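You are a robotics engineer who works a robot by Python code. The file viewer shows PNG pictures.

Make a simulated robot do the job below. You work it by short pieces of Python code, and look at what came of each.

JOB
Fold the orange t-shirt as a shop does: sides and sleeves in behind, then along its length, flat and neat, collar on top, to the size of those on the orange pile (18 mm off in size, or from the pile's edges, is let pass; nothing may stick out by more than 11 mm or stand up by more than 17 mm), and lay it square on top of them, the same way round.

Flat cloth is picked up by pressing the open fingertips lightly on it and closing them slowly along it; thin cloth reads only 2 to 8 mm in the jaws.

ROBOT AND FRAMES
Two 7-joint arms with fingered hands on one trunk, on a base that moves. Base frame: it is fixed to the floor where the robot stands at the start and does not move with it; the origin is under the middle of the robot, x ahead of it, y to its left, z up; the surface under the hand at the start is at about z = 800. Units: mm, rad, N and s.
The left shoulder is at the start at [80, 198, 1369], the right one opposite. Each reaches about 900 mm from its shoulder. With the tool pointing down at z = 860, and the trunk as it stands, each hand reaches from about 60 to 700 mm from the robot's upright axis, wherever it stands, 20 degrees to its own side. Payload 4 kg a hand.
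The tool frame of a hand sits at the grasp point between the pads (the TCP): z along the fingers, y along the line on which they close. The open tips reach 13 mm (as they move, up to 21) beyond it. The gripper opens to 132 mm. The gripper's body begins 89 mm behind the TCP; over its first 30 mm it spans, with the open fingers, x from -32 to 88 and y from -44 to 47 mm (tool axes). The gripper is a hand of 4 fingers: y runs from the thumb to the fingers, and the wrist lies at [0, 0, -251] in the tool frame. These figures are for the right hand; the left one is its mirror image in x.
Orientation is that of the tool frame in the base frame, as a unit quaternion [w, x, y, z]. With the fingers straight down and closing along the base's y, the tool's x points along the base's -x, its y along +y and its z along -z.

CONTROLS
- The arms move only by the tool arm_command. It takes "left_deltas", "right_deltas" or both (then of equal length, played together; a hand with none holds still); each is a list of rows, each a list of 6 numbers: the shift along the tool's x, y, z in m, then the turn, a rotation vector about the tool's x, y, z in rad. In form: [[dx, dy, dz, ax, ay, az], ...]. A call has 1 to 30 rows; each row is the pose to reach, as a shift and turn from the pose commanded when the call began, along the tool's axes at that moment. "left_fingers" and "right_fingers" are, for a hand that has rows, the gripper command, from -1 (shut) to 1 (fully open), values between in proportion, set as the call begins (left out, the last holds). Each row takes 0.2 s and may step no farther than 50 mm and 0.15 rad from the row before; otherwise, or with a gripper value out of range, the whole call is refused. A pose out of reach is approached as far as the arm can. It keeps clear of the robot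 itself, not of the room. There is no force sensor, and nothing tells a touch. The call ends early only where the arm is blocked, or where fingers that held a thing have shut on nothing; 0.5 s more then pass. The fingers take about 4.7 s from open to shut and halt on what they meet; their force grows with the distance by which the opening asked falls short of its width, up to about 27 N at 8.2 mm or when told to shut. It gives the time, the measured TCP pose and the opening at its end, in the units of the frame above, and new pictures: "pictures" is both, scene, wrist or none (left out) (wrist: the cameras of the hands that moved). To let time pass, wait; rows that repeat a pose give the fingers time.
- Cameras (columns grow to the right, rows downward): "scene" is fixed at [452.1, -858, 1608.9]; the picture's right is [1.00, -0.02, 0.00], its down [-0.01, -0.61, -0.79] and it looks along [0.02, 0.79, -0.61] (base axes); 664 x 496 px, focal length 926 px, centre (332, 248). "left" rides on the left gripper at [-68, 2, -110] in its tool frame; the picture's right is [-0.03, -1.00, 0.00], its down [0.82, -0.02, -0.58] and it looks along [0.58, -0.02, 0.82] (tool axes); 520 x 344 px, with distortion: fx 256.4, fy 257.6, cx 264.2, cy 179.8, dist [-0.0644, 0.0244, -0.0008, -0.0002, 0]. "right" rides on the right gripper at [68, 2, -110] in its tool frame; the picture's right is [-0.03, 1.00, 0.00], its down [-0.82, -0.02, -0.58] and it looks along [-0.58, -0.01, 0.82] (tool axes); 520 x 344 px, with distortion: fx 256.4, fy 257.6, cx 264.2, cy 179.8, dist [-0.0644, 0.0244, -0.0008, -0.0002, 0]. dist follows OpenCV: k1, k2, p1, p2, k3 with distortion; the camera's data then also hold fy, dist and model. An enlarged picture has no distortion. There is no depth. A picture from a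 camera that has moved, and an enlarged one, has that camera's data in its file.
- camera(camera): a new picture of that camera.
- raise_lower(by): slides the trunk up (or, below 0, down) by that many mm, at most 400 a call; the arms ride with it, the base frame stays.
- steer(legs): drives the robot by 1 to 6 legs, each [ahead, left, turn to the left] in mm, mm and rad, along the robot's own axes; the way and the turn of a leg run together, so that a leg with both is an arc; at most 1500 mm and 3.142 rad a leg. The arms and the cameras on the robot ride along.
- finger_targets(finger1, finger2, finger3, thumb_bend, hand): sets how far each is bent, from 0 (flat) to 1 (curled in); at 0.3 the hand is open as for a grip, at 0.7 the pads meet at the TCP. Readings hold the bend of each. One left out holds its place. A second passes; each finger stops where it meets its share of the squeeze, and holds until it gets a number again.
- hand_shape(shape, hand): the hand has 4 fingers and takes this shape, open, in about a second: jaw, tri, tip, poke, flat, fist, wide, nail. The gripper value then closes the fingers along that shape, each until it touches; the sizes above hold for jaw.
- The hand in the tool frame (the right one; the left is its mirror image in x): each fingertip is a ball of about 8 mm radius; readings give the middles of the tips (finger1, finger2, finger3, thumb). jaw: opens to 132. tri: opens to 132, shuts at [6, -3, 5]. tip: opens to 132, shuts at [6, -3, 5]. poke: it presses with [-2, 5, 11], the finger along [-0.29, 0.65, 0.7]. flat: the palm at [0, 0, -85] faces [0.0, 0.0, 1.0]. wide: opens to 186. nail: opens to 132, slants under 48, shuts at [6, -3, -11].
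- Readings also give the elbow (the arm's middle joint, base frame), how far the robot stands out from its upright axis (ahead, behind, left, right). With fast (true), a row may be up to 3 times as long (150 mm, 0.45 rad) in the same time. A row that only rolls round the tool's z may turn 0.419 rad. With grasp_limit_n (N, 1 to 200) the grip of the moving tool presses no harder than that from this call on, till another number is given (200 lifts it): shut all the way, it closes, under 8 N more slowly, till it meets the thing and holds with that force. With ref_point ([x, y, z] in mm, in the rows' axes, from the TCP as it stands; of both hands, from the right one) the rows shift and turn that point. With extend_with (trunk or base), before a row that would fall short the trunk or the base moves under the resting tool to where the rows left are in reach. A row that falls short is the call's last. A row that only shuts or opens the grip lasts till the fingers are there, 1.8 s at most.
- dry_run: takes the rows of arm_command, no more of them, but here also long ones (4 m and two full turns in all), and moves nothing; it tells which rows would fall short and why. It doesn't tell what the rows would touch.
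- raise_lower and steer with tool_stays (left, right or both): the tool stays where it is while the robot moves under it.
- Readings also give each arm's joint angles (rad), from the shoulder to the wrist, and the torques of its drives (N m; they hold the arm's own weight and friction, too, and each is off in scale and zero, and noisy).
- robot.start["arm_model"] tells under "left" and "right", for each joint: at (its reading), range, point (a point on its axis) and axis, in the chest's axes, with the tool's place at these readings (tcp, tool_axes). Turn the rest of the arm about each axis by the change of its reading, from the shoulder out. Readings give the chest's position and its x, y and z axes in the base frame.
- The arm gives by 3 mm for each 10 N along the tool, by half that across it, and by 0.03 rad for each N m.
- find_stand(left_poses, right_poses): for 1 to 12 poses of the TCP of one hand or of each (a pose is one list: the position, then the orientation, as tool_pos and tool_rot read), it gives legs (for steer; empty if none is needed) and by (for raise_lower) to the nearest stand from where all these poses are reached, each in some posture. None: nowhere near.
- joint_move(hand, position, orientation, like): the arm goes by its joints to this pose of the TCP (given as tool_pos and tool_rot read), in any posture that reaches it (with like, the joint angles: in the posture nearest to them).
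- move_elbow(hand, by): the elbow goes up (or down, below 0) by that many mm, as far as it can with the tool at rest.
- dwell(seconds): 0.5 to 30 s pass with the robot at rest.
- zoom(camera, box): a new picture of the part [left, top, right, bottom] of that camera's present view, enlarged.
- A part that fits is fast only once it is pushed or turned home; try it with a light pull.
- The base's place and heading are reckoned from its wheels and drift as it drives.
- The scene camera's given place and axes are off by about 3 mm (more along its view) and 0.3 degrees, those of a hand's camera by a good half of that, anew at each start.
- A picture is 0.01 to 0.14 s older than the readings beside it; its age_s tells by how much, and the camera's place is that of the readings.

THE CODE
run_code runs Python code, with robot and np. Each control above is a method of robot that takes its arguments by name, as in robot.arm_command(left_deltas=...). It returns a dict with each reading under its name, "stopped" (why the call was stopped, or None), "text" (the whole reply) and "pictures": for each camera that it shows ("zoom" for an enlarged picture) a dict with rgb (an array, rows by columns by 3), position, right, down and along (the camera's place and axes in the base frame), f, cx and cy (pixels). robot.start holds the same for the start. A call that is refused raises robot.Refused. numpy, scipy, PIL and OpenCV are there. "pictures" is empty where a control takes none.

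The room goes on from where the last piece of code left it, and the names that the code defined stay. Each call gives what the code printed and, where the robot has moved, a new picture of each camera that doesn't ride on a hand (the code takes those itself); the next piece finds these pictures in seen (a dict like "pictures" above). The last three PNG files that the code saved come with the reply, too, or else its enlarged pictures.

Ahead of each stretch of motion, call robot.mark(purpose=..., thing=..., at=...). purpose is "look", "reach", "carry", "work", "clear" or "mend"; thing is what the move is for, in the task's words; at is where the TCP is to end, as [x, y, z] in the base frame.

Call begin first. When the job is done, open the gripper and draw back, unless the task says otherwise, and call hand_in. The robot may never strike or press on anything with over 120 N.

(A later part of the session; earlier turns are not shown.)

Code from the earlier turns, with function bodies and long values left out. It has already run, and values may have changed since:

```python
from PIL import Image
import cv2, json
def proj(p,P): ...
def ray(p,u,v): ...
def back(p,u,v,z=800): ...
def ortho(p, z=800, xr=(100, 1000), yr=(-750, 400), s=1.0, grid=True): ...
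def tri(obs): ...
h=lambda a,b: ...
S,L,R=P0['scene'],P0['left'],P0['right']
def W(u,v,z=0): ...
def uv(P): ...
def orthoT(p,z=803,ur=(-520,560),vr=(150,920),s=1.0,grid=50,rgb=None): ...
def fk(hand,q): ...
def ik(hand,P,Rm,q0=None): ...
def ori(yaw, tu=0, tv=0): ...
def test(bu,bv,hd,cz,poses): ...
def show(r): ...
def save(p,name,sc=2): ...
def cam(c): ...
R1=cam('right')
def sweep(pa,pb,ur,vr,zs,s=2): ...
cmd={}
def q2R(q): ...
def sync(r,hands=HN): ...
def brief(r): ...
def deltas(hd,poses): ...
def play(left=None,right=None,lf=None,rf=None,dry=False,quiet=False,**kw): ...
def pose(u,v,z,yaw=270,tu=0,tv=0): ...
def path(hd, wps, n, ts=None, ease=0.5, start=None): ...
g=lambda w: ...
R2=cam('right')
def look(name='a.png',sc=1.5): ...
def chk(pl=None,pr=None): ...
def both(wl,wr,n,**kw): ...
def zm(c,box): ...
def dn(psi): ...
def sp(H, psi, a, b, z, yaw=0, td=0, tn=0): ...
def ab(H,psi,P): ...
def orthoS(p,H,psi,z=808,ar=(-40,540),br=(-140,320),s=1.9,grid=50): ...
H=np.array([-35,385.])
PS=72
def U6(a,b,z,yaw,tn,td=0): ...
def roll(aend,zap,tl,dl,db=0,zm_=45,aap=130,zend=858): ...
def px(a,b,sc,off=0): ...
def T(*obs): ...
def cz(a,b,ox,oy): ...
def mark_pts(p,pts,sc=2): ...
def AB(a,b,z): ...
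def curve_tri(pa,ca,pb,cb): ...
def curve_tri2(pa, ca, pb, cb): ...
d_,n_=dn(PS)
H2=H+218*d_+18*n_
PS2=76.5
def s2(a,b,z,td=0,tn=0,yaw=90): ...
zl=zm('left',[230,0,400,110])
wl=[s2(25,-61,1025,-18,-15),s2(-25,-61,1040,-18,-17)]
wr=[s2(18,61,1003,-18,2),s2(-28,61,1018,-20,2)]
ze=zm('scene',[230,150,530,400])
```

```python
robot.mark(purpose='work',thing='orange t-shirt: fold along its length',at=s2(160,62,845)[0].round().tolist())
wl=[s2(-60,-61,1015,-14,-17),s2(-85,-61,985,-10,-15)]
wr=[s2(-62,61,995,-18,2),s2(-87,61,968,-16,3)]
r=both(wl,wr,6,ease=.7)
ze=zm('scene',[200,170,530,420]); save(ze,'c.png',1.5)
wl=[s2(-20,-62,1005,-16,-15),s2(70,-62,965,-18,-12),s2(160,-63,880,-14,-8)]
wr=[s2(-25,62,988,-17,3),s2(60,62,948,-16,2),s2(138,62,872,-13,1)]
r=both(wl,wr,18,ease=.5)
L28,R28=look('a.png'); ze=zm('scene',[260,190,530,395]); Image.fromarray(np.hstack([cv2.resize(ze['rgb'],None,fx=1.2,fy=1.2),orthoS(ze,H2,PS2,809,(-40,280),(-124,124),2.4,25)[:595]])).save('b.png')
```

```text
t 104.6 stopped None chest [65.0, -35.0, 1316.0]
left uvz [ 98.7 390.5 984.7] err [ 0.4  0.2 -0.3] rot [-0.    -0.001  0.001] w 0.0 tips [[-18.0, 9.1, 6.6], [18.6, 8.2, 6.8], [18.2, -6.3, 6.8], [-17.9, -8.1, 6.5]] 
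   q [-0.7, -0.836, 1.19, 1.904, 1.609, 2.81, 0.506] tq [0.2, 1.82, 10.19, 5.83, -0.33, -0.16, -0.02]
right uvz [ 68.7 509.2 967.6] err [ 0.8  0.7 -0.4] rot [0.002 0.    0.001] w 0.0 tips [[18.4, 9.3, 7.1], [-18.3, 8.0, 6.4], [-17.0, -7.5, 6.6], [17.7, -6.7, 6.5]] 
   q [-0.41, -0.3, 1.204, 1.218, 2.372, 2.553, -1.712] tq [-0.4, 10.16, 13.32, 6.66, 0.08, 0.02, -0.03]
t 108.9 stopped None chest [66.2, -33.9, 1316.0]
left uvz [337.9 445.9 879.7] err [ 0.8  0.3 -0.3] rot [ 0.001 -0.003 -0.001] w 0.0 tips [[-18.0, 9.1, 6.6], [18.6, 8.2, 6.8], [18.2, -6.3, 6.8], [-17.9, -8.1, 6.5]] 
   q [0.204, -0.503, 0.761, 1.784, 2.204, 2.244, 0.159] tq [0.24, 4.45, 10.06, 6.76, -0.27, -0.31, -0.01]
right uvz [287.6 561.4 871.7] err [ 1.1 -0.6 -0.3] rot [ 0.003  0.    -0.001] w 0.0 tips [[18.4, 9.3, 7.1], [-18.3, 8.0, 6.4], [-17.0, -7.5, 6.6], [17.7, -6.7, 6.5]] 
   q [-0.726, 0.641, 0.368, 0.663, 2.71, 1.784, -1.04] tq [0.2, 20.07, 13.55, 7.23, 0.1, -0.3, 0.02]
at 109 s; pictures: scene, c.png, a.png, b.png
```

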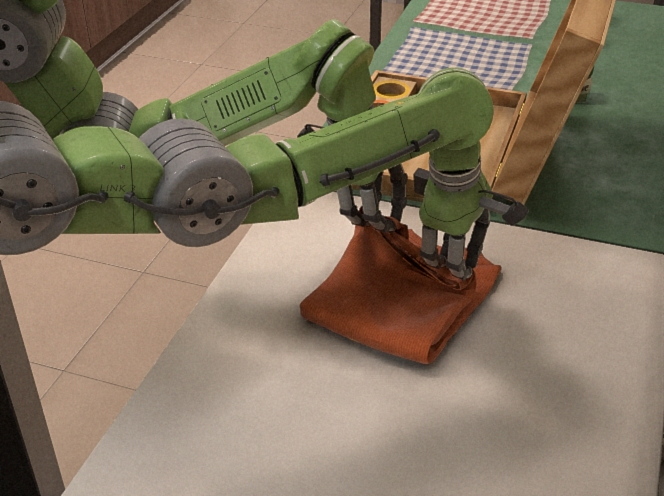

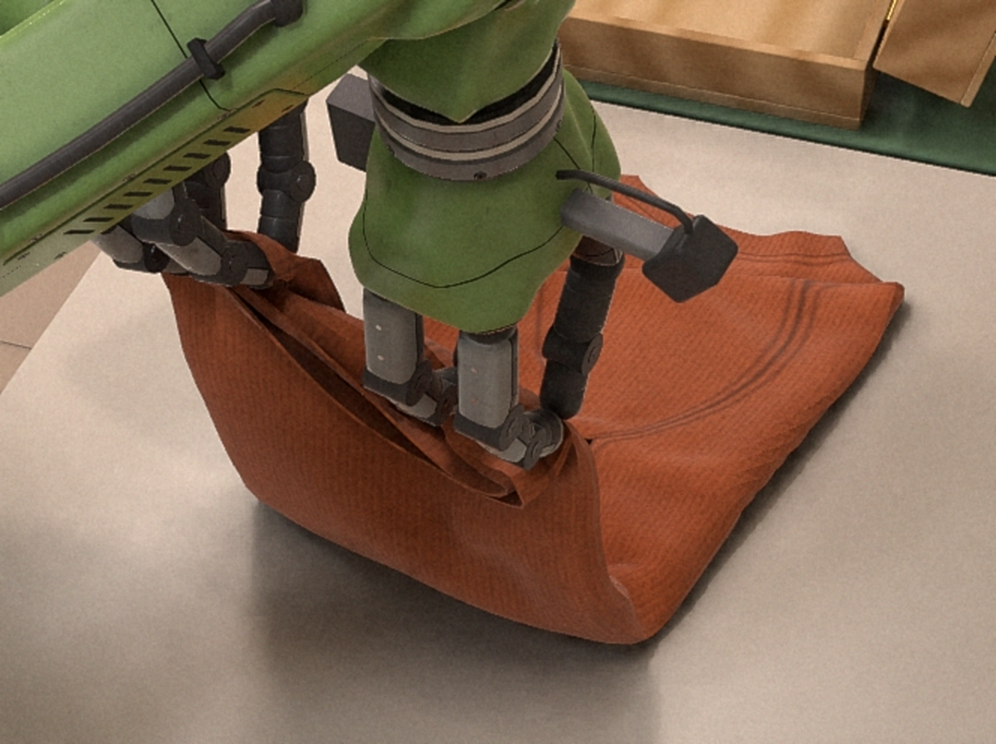

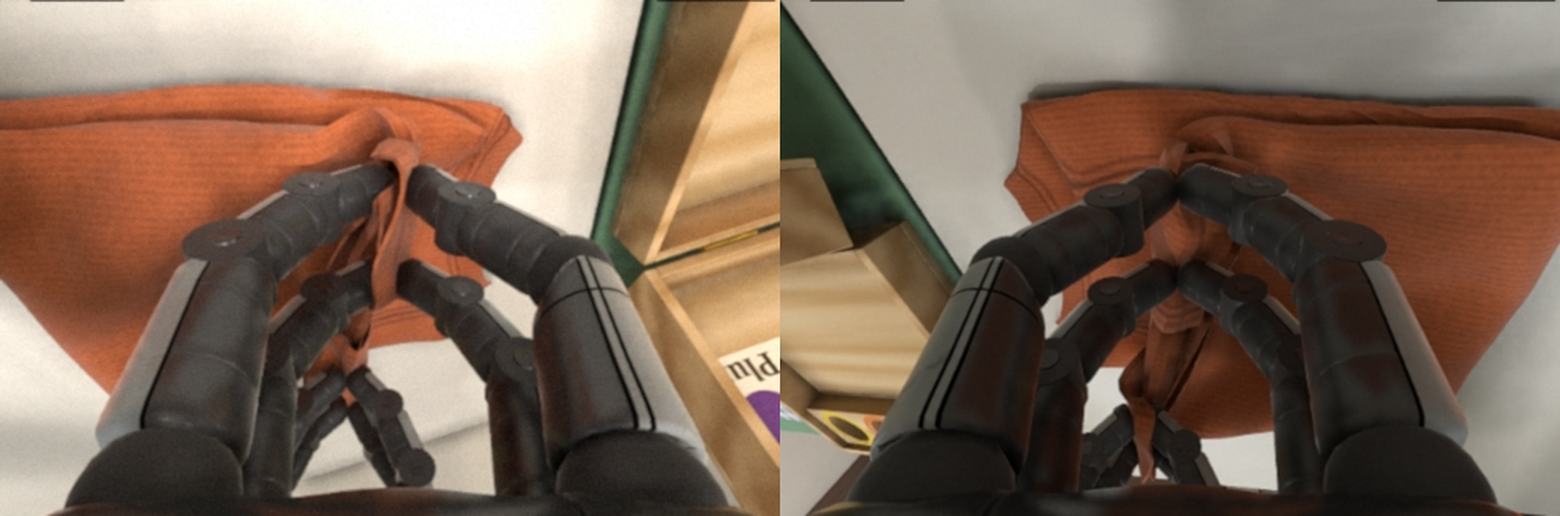

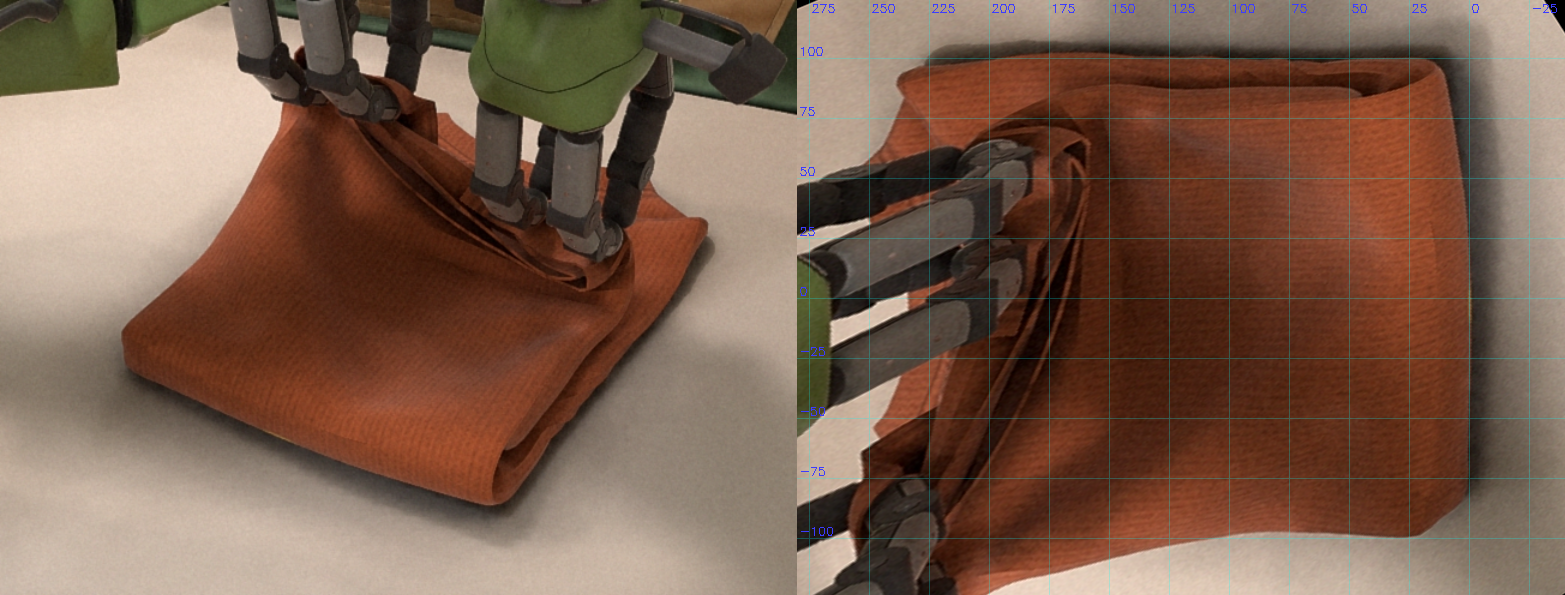

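```python
r=both([s2(179,-67,852,-10,-7)],[s2(149,65,843,-13,1)],4,ease=.8)
if r:
    robot.mark(purpose='clear',thing='orange t-shirt',at=s2(190,64,890)[0].round().tolist())
    wl=[s2(184,-67,850,-11,-7),s2(203,-67,848,-14,-7),s2(232,-66,850,-18,-6),s2(232,-66,890,-20,-6)]
    wr=[s2(153,65,843,-14,1),s2(172,65,842,-18,0),s2(198,65,845,-22,-1),s2(195,65,890,-22,-1)]
    r=both(wl,wr,15,ts=[.25,.5,.78,1],ease=.2,lf=g(36),rf=g(36))
L29,R29=look('a.png'); ze=zm('scene',[280,195,540,390]); Image.fromarray(np.hstack([cv2.resize(ze['rgb'],None,fx=1.2,fy=1.2),orthoS(ze,H2,PS2,809,(-30,300),(-124,124),2.4,25)[:595]])).save('b.png')
```

```text
t 111.1 stopped None chest [66.3, -33.7, 1316.0]
left uvz [357.5 446.6 851.6] err [ 1.   0.4 -0.4] rot [-0.003 -0.004  0.   ] w 0.0 tips [[-18.0, 9.1, 6.6], [18.6, 8.2, 6.8], [18.2, -6.3, 6.8], [-17.9, -8.1, 6.5]] 
   q [0.304, -0.433, 0.71, 1.696, 2.302, 2.204, 0.112] tq [0.63, 5.27, 10.06, 6.62, -0.33, -0.23, -0.03]
right uvz [297.3 567.9 842.6] err [ 0.8  0.4 -0.4] rot [ 0.003  0.    -0.001] w 0.0 tips [[18.4, 9.3, 7.1], [-18.3, 8.0, 6.4], [-17.0, -7.5, 6.6], [17.7, -6.7, 6.5]] 
   q [-0.728, 0.766, 0.22, 0.559, 2.786, 1.616, -0.981] tq [0.52, 19.7, 13.59, 7.54, -0.16, -0.26, -0.06]
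NOT MOVED right hand would fall short: row 10, 11, 12, 13 (row 10: joint 5 at its end (1 is at the shoulder); short by 10.0 mm and 0.017 rad; another posture of the arm reaches the last pose; with extend_with the robot looks for a place from which the rows are in reach)
at 111 s; pictures: scene, a.png, b.png
```

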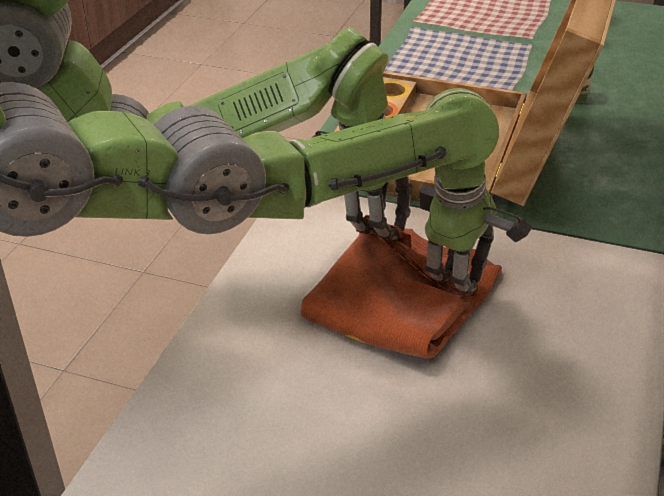

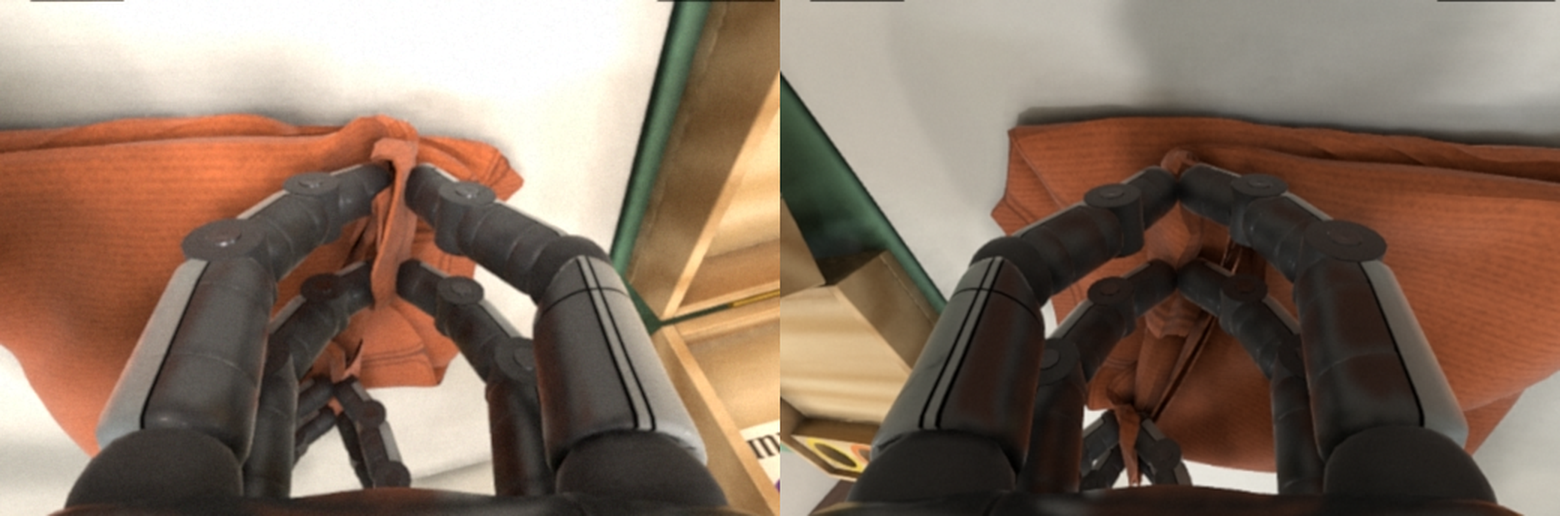

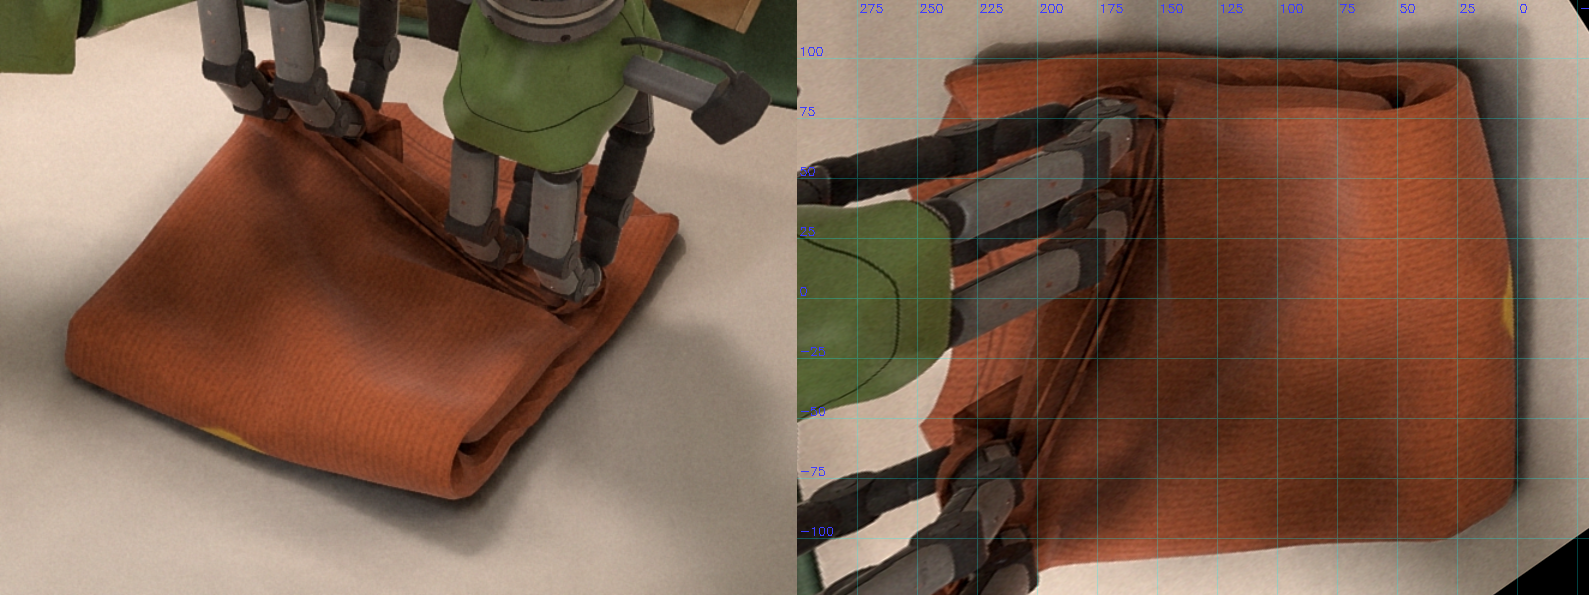

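```python
wl=[s2(184,-67,850,-11,-7),s2(203,-67,848,-14,-7),s2(232,-66,850,-18,-6),s2(225,-66,890,-20,-6)]
for am,td,tn in ((192,-17,-4),(186,-15,-3),(180,-14,-2),(172,-14,0)):
    wr=[s2(152,65,843,-13,0),s2((152+am)/2,65,843,(td-13)/2,tn/2),s2(am,65,849,td,tn),s2(am-5,65,890,td-2,tn)]
    r=both(wl,wr,15,ts=[.25,.5,.78,1],ease=.2,lf=g(36),rf=g(36))
    if r: break
L29,R29=look('a.png'); ze=zm('scene',[280,195,540,390]); Image.fromarray(np.hstack([cv2.resize(ze['rgb'],None,fx=1.2,fy=1.2),orthoS(ze,H2,PS2,809,(-30,300),(-124,124),2.4,25)[:595]])).save('b.png')
```

```text
t 114.6 stopped None chest [65.9, -33.9, 1316.0]
left uvz [401.9 458.1 889.3] err [ 0.9  0.2 -0.7] rot [-0.004 -0.002 -0.004] w 37.1 tips [[-17.9, 26.3, 5.4], [18.0, 26.0, 4.7], [18.1, -26.3, 4.3], [-17.4, -25.4, 5.1]] 
   q [0.304, -0.405, 0.749, 1.709, 2.178, 2.166, 0.082] tq [0.23, 6.82, 10.74, 6.35, -0.3, -0.2, -0.1]
right uvz [333.7 576.1 889.4] err [ 0.2 -0.2 -0.6] rot [-0. -0.  0.] w 36.3 tips [[18.6, 25.8, 5.5], [-18.3, 26.3, 5.4], [-18.6, -26.0, 4.3], [18.6, -26.4, 5.3]] 
   q [-0.771, 0.735, 0.281, 0.653, 2.745, 1.597, -0.918] tq [-0.15, 20.48, 13.69, 7.35, 0.09, -0.39, 0.03]
at 115 s; pictures: scene, a.png, b.png
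```

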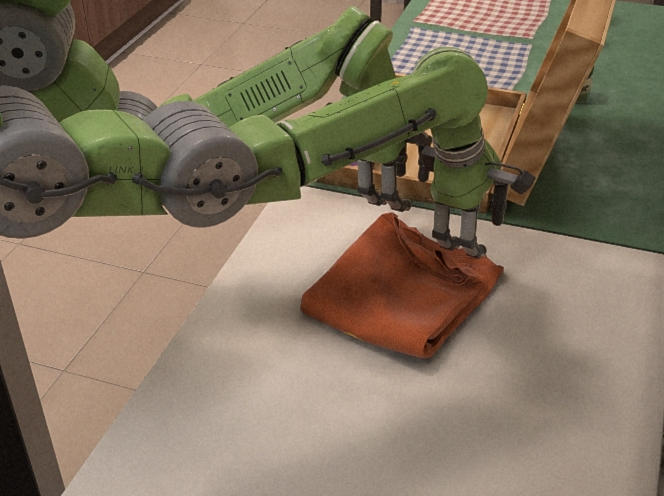

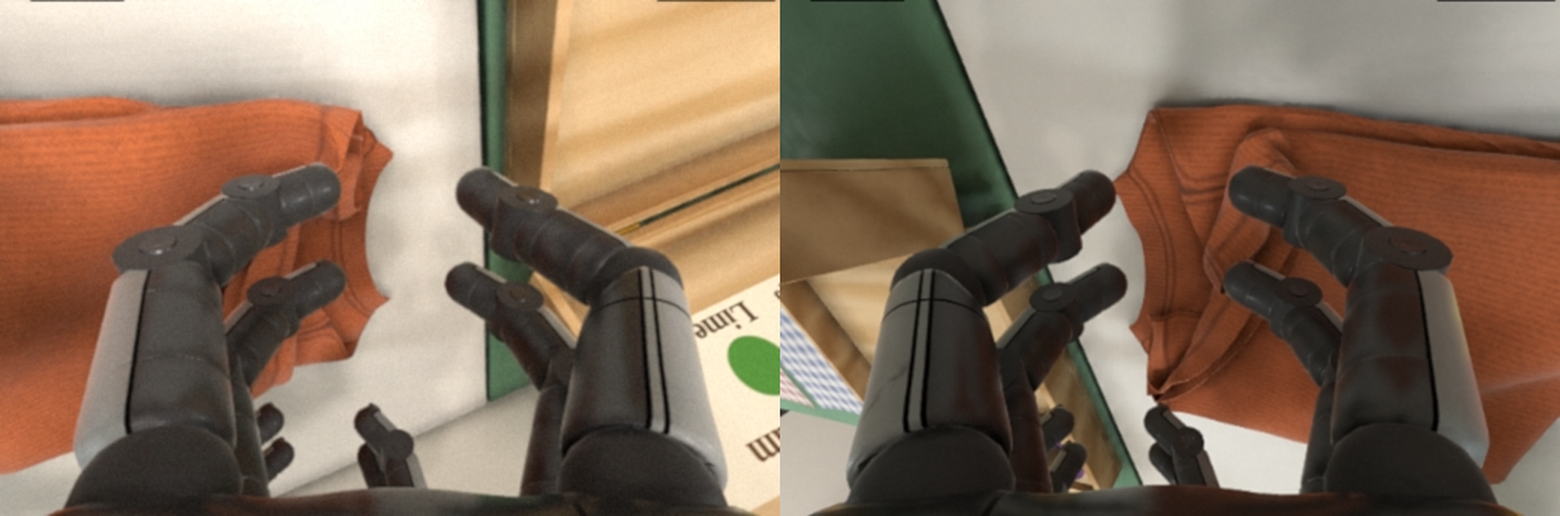

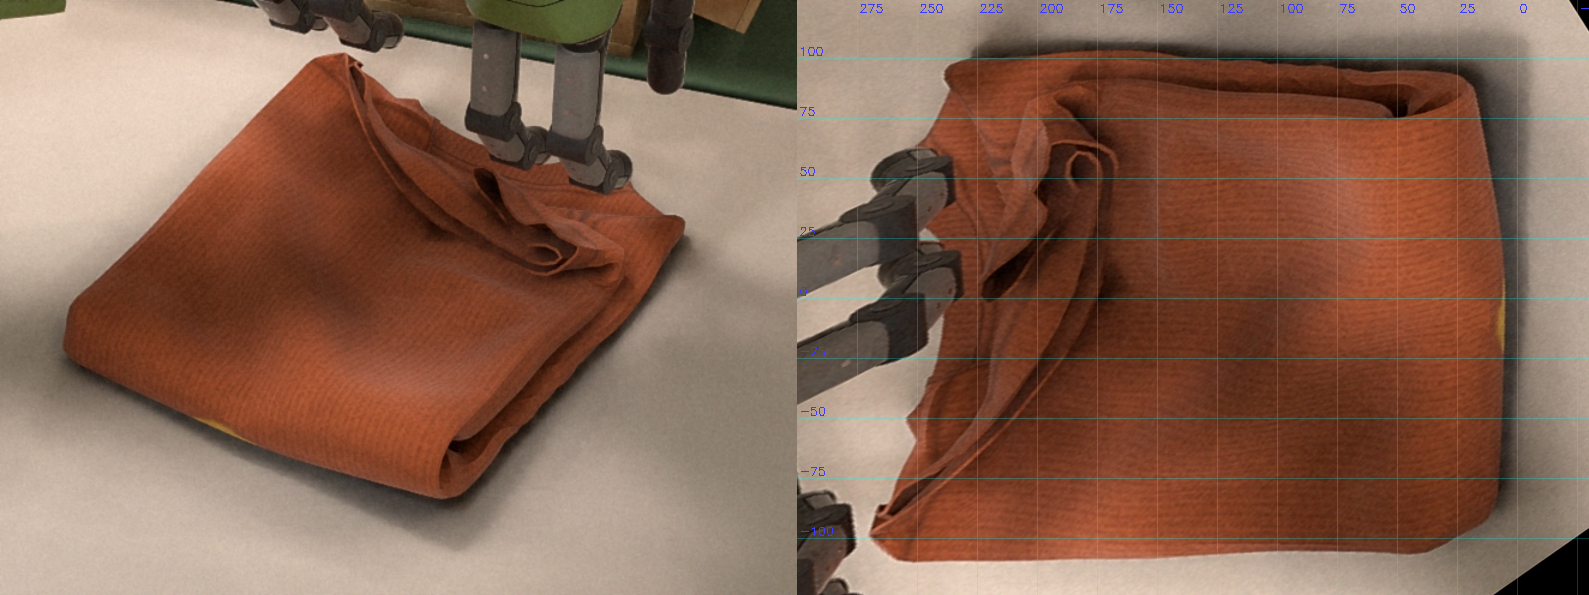

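```python
zr=zm('right',[220,50,400,230]); zs=zm('scene',[410,235,510,310])
Image.fromarray(np.hstack([cv2.resize(zr['rgb'],(900,600),interpolation=cv2.INTER_CUBIC),cv2.resize(zs['rgb'],(803,600),interpolation=cv2.INTER_CUBIC)])).save('a.png')
zf=zm('scene',[285,275,465,375]); save(zf,'b.png',2)
```

```text
at 115 s; pictures: a.png, b.png
```

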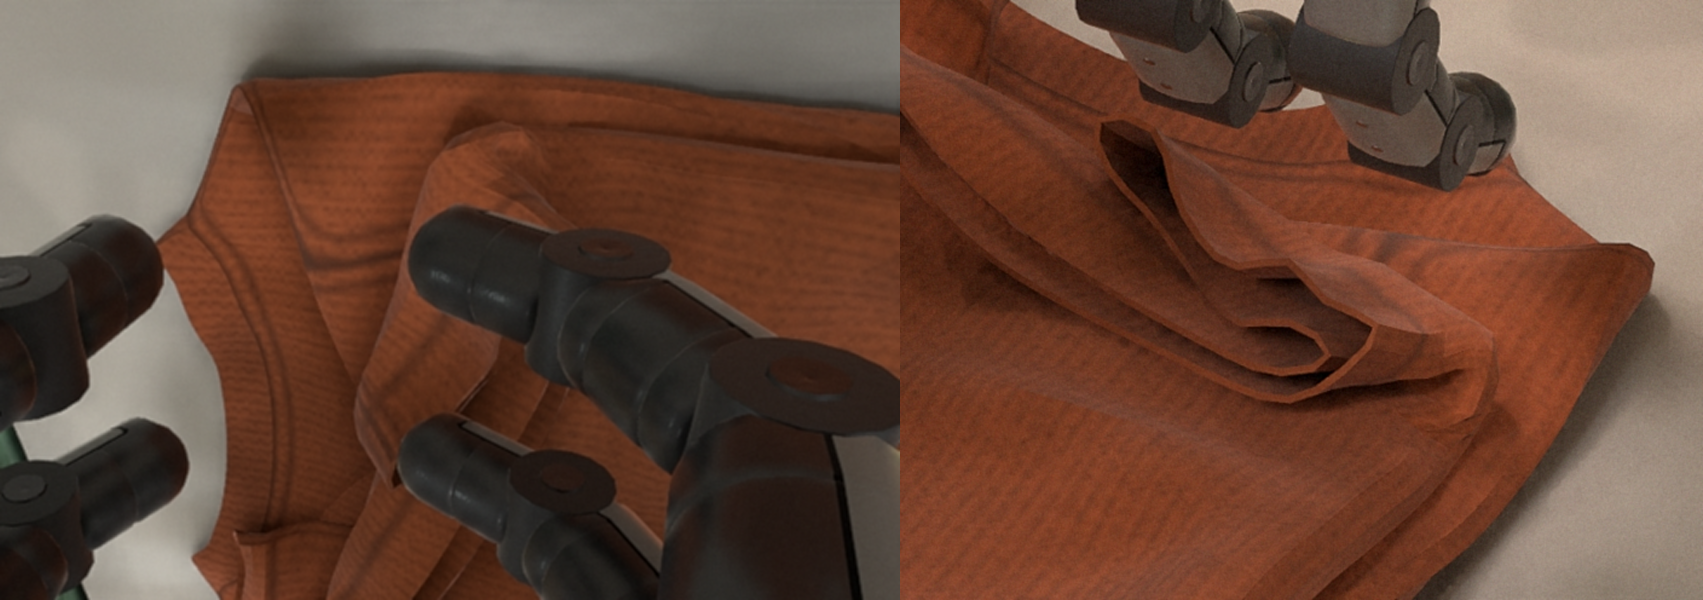

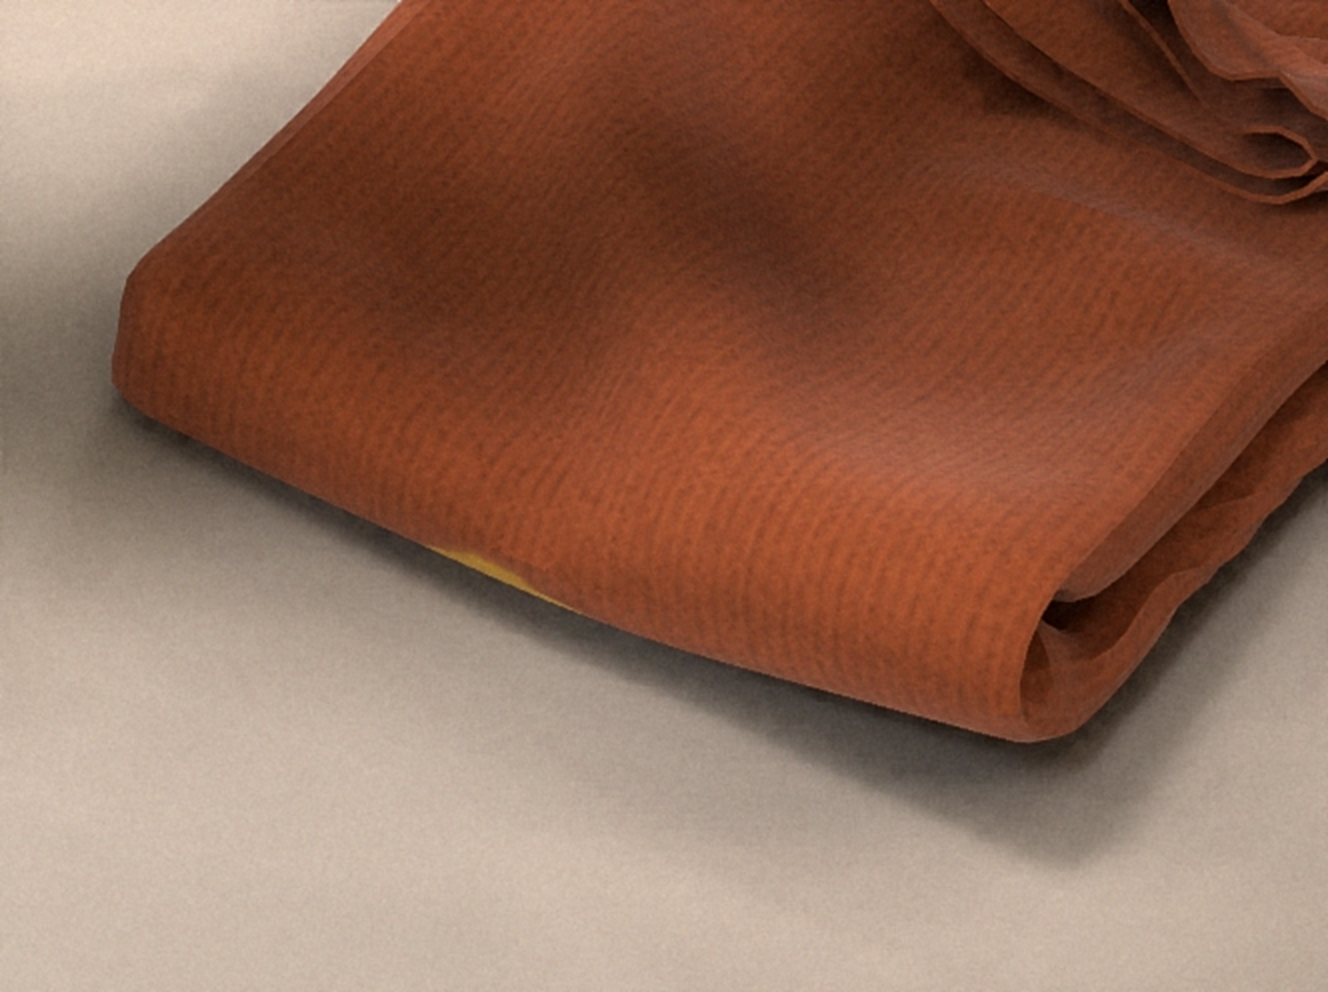

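```python
robot.mark(purpose='mend',thing='orange t-shirt: curled hem',at=s2(240,50,848)[0].round().tolist())
wl=[s2(205,-45,890,-17,-5),s2(163,45,872,-10,-2),s2(158,50,841,-10,0)]
wr=[s2(70,75,895,-16,4),s2(10,72,890,-14,5),s2(5,70,885,-14,5)]
r=both(wl,wr,13,ts=[.4,.78,1],ease=.5,rf=g(30))
if r:
    look('c.png')
    r=both([s2(195,50,842,-10,0),s2(228,50,844,-11,0),s2(248,50,852,-12,0),s2(240,45,890,-14,0)],None,13,ts=[.33,.62,.8,1],ease=.3)
L30,R30=look('a.png'); ze=zm('scene',[280,195,540,390]); Image.fromarray(np.hstack([cv2.resize(ze['rgb'],None,fx=1.2,fy=1.2),orthoS(L30,H2,PS2,809,(-30,300),(-124,124),2.4,25)[:595]])).save('b.png')
```

```text
t 117.7 stopped None chest [66.5, -34.5, 1316.0]
left uvz [309.9 555.6 840.4] err [ 1.2  0.6 -0.6] rot [ 0.    -0.003 -0.002] w 37.1 tips [[-17.9, 26.3, 5.4], [18.0, 26.0, 4.7], [18.1, -26.3, 4.3], [-17.4, -25.4, 5.1]] 
   q [0.049, -0.017, 0.616, 1.285, 2.154, 2.276, 0.291] tq [0.63, 10.62, 12.07, 6.8, -0.19, -0.11, -0.09]
right uvz [155.7 538.7 884.6] err [ 0.5  0.  -0.4] rot [ 0.001 -0.003 -0.   ] w 30.4 tips [[18.1, 22.1, 5.3], [-17.8, 23.1, 5.4], [-18.0, -23.0, 5.1], [18.1, -23.4, 4.6]] 
   q [-0.541, 0.108, 0.73, 1.065, 2.592, 2.19, -1.384] tq [-0.2, 14.05, 13.13, 7.14, 0.16, -0.07, -0.02]
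t 120.7 stopped None chest [66.3, -34.6, 1316.0]
left uvz [390.3 570.3 889.9] err [ 0.7  1.  -0.1] rot [-0.006 -0.003 -0.003] w 37.1 tips [[-17.9, 26.3, 5.4], [18.0, 26.0, 4.7], [18.1, -26.3, 4.3], [-17.4, -25.4, 5.1]] 
   q [0.185, 0.066, 0.682, 1.222, 2.084, 2.309, 0.108] tq [0.46, 12.84, 12.09, 6.18, -0.29, -0.11, -0.06]
right uvz [155.7 538.6 884.8] err [ 0.4 -0.1 -0.2] rot [ 0.001 -0.003 -0.   ] w 30.4 tips [[18.1, 22.1, 5.3], [-17.8, 23.1, 5.4], [-18.0, -23.0, 5.1], [18.1, -23.4, 4.6]] 
   q [-0.541, 0.108, 0.73, 1.063, 2.592, 2.19, -1.386] tq [-0.07, 14.03, 13.18, 7.24, 0.2, -0.12, 0.01]
at 121 s; pictures: scene, c.png, a.png, b.png
```

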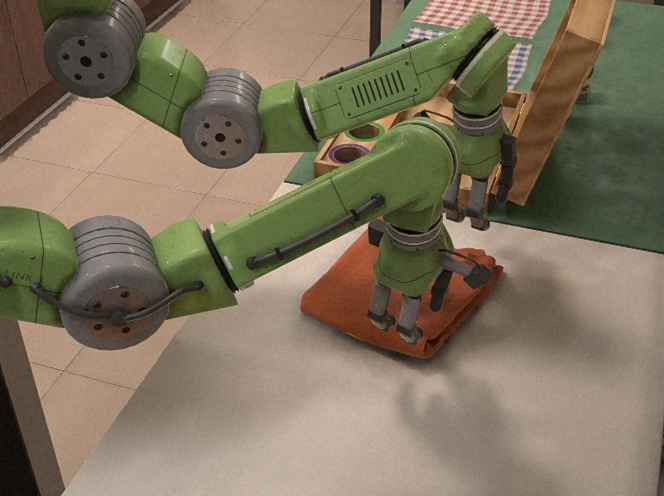

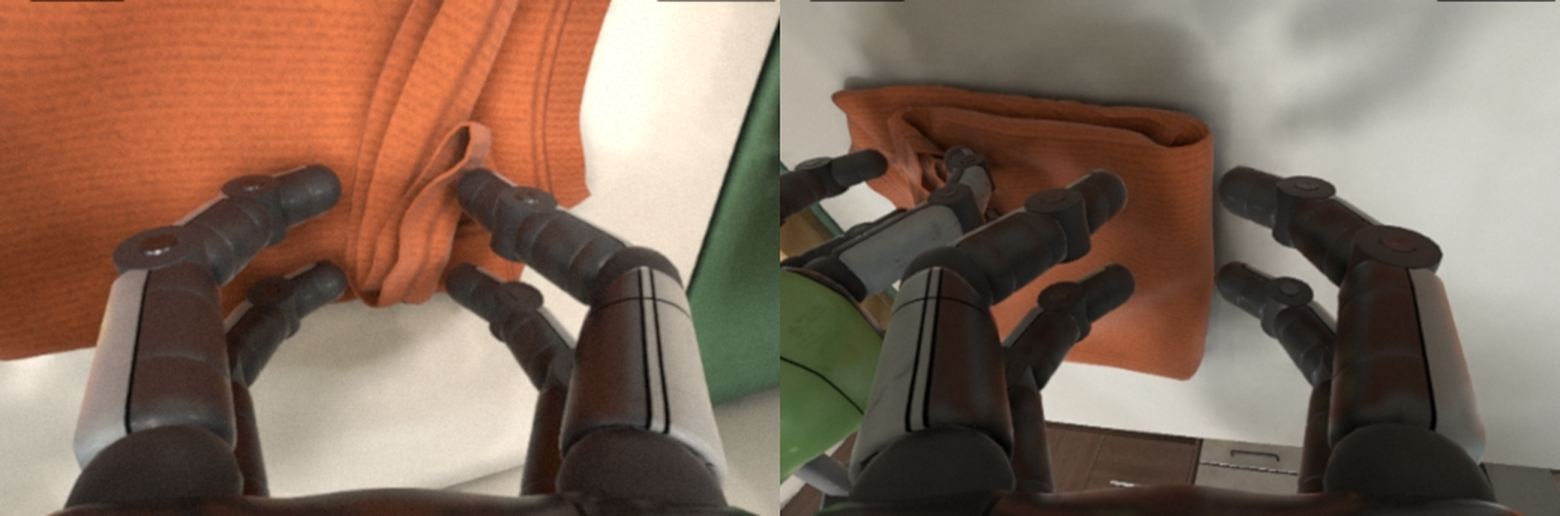

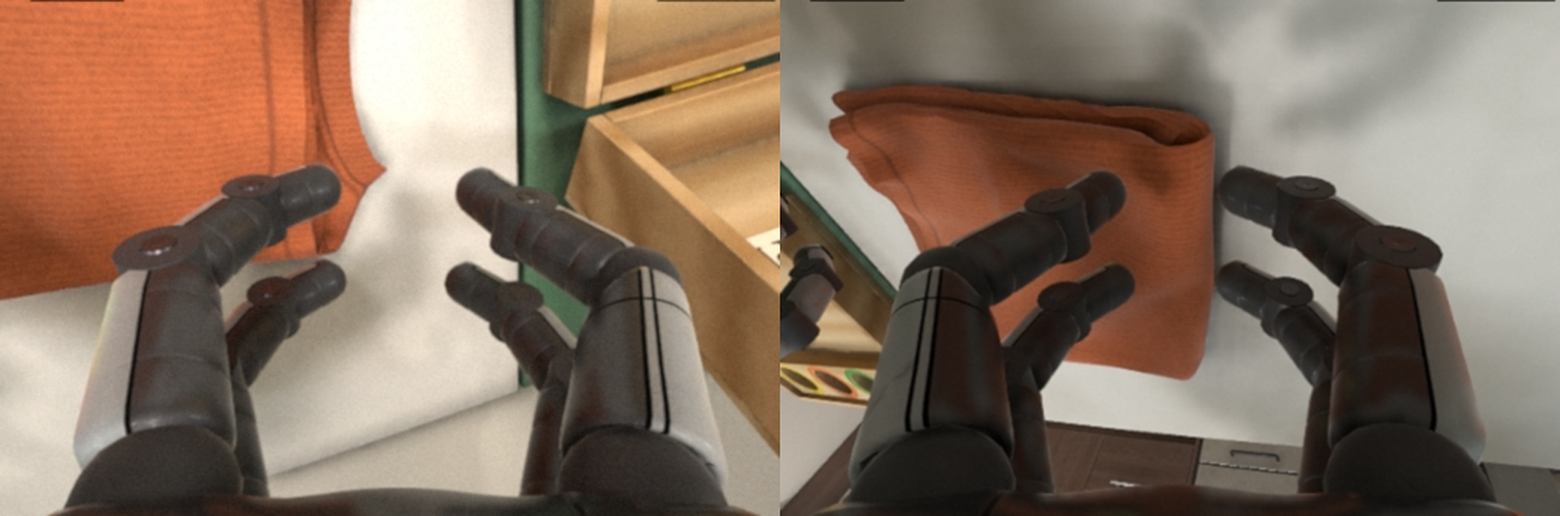

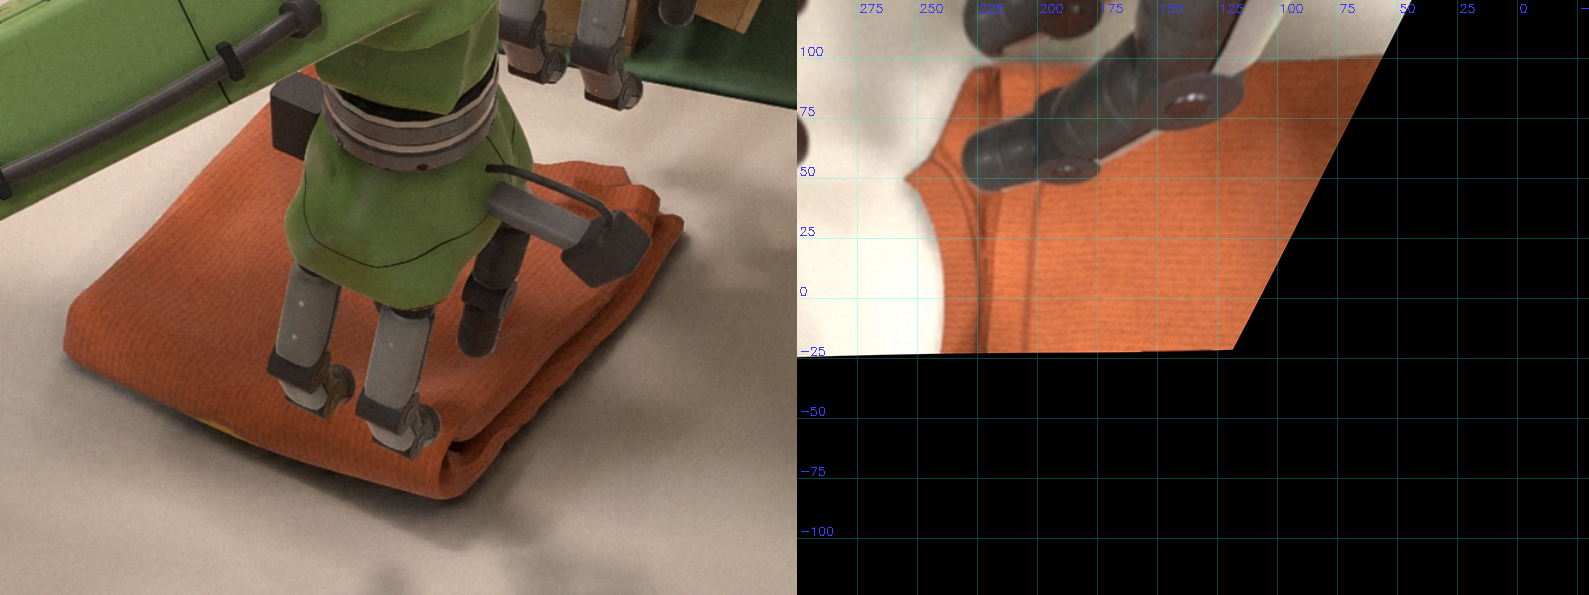

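```python
robot.mark(purpose='reach',thing='folded orange t-shirt: its fold',at=s2(14,-62,817)[0].round().tolist())
r=both([s2(150,-35,895,-17,-4),s2(10,-62,870,-10,-4)],[s2(8,68,880,-12,5),s2(14,62,870,-9,3)],12,ts=[.5,1],ease=.7,lf=g(30))
L31,R31=look('a.png'); S31=cam('scene')
Image.fromarray(np.hstack([orthoS(L31,H2,PS2,816,(-40,200),(-130,130),2.8,25),orthoS(R31,H2,PS2,816,(-40,200),(-130,130),2.8,25)])).save('b.png')
ims=[orthoT(p,z=zz,ur=(-370,-110),vr=(310,620),s=1.9,grid=25) for p,zz in ((R2,830),(R1,830),(R,830))]
Image.fromarray(np.hstack(ims)).save('c.png')
```

```text
t 123.6 stopped None chest [65.4, -34.5, 1316.0]
left uvz [191.8 411.6 870. ] err [0.9 0.1 0. ] rot [-0.002  0.002 -0.007] w 30.4 tips [[-18.7, 23.4, 5.5], [17.4, 22.7, 4.7], [18.1, -22.6, 4.2], [-18.3, -23.6, 4.9]] 
   q [-0.288, -0.59, 0.749, 1.864, 1.972, 2.503, 0.436] tq [0.3, 3.06, 9.04, 6.72, -0.1, -0.04, -0.02]
right uvz [166.2 533.8 869.5] err [ 0.3  0.7 -0.5] rot [-0.003  0.003 -0.002] w 30.4 tips [[18.1, 22.1, 5.3], [-17.8, 23.1, 5.4], [-18.0, -23.0, 5.1], [18.1, -23.4, 4.6]] 
   q [-0.604, 0.169, 0.691, 0.991, 2.517, 2.173, -1.337] tq [0.17, 14.57, 13.07, 7.32, 0.16, -0.13, -0.03]
at 124 s; pictures: scene, a.png, b.png, c.png
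```

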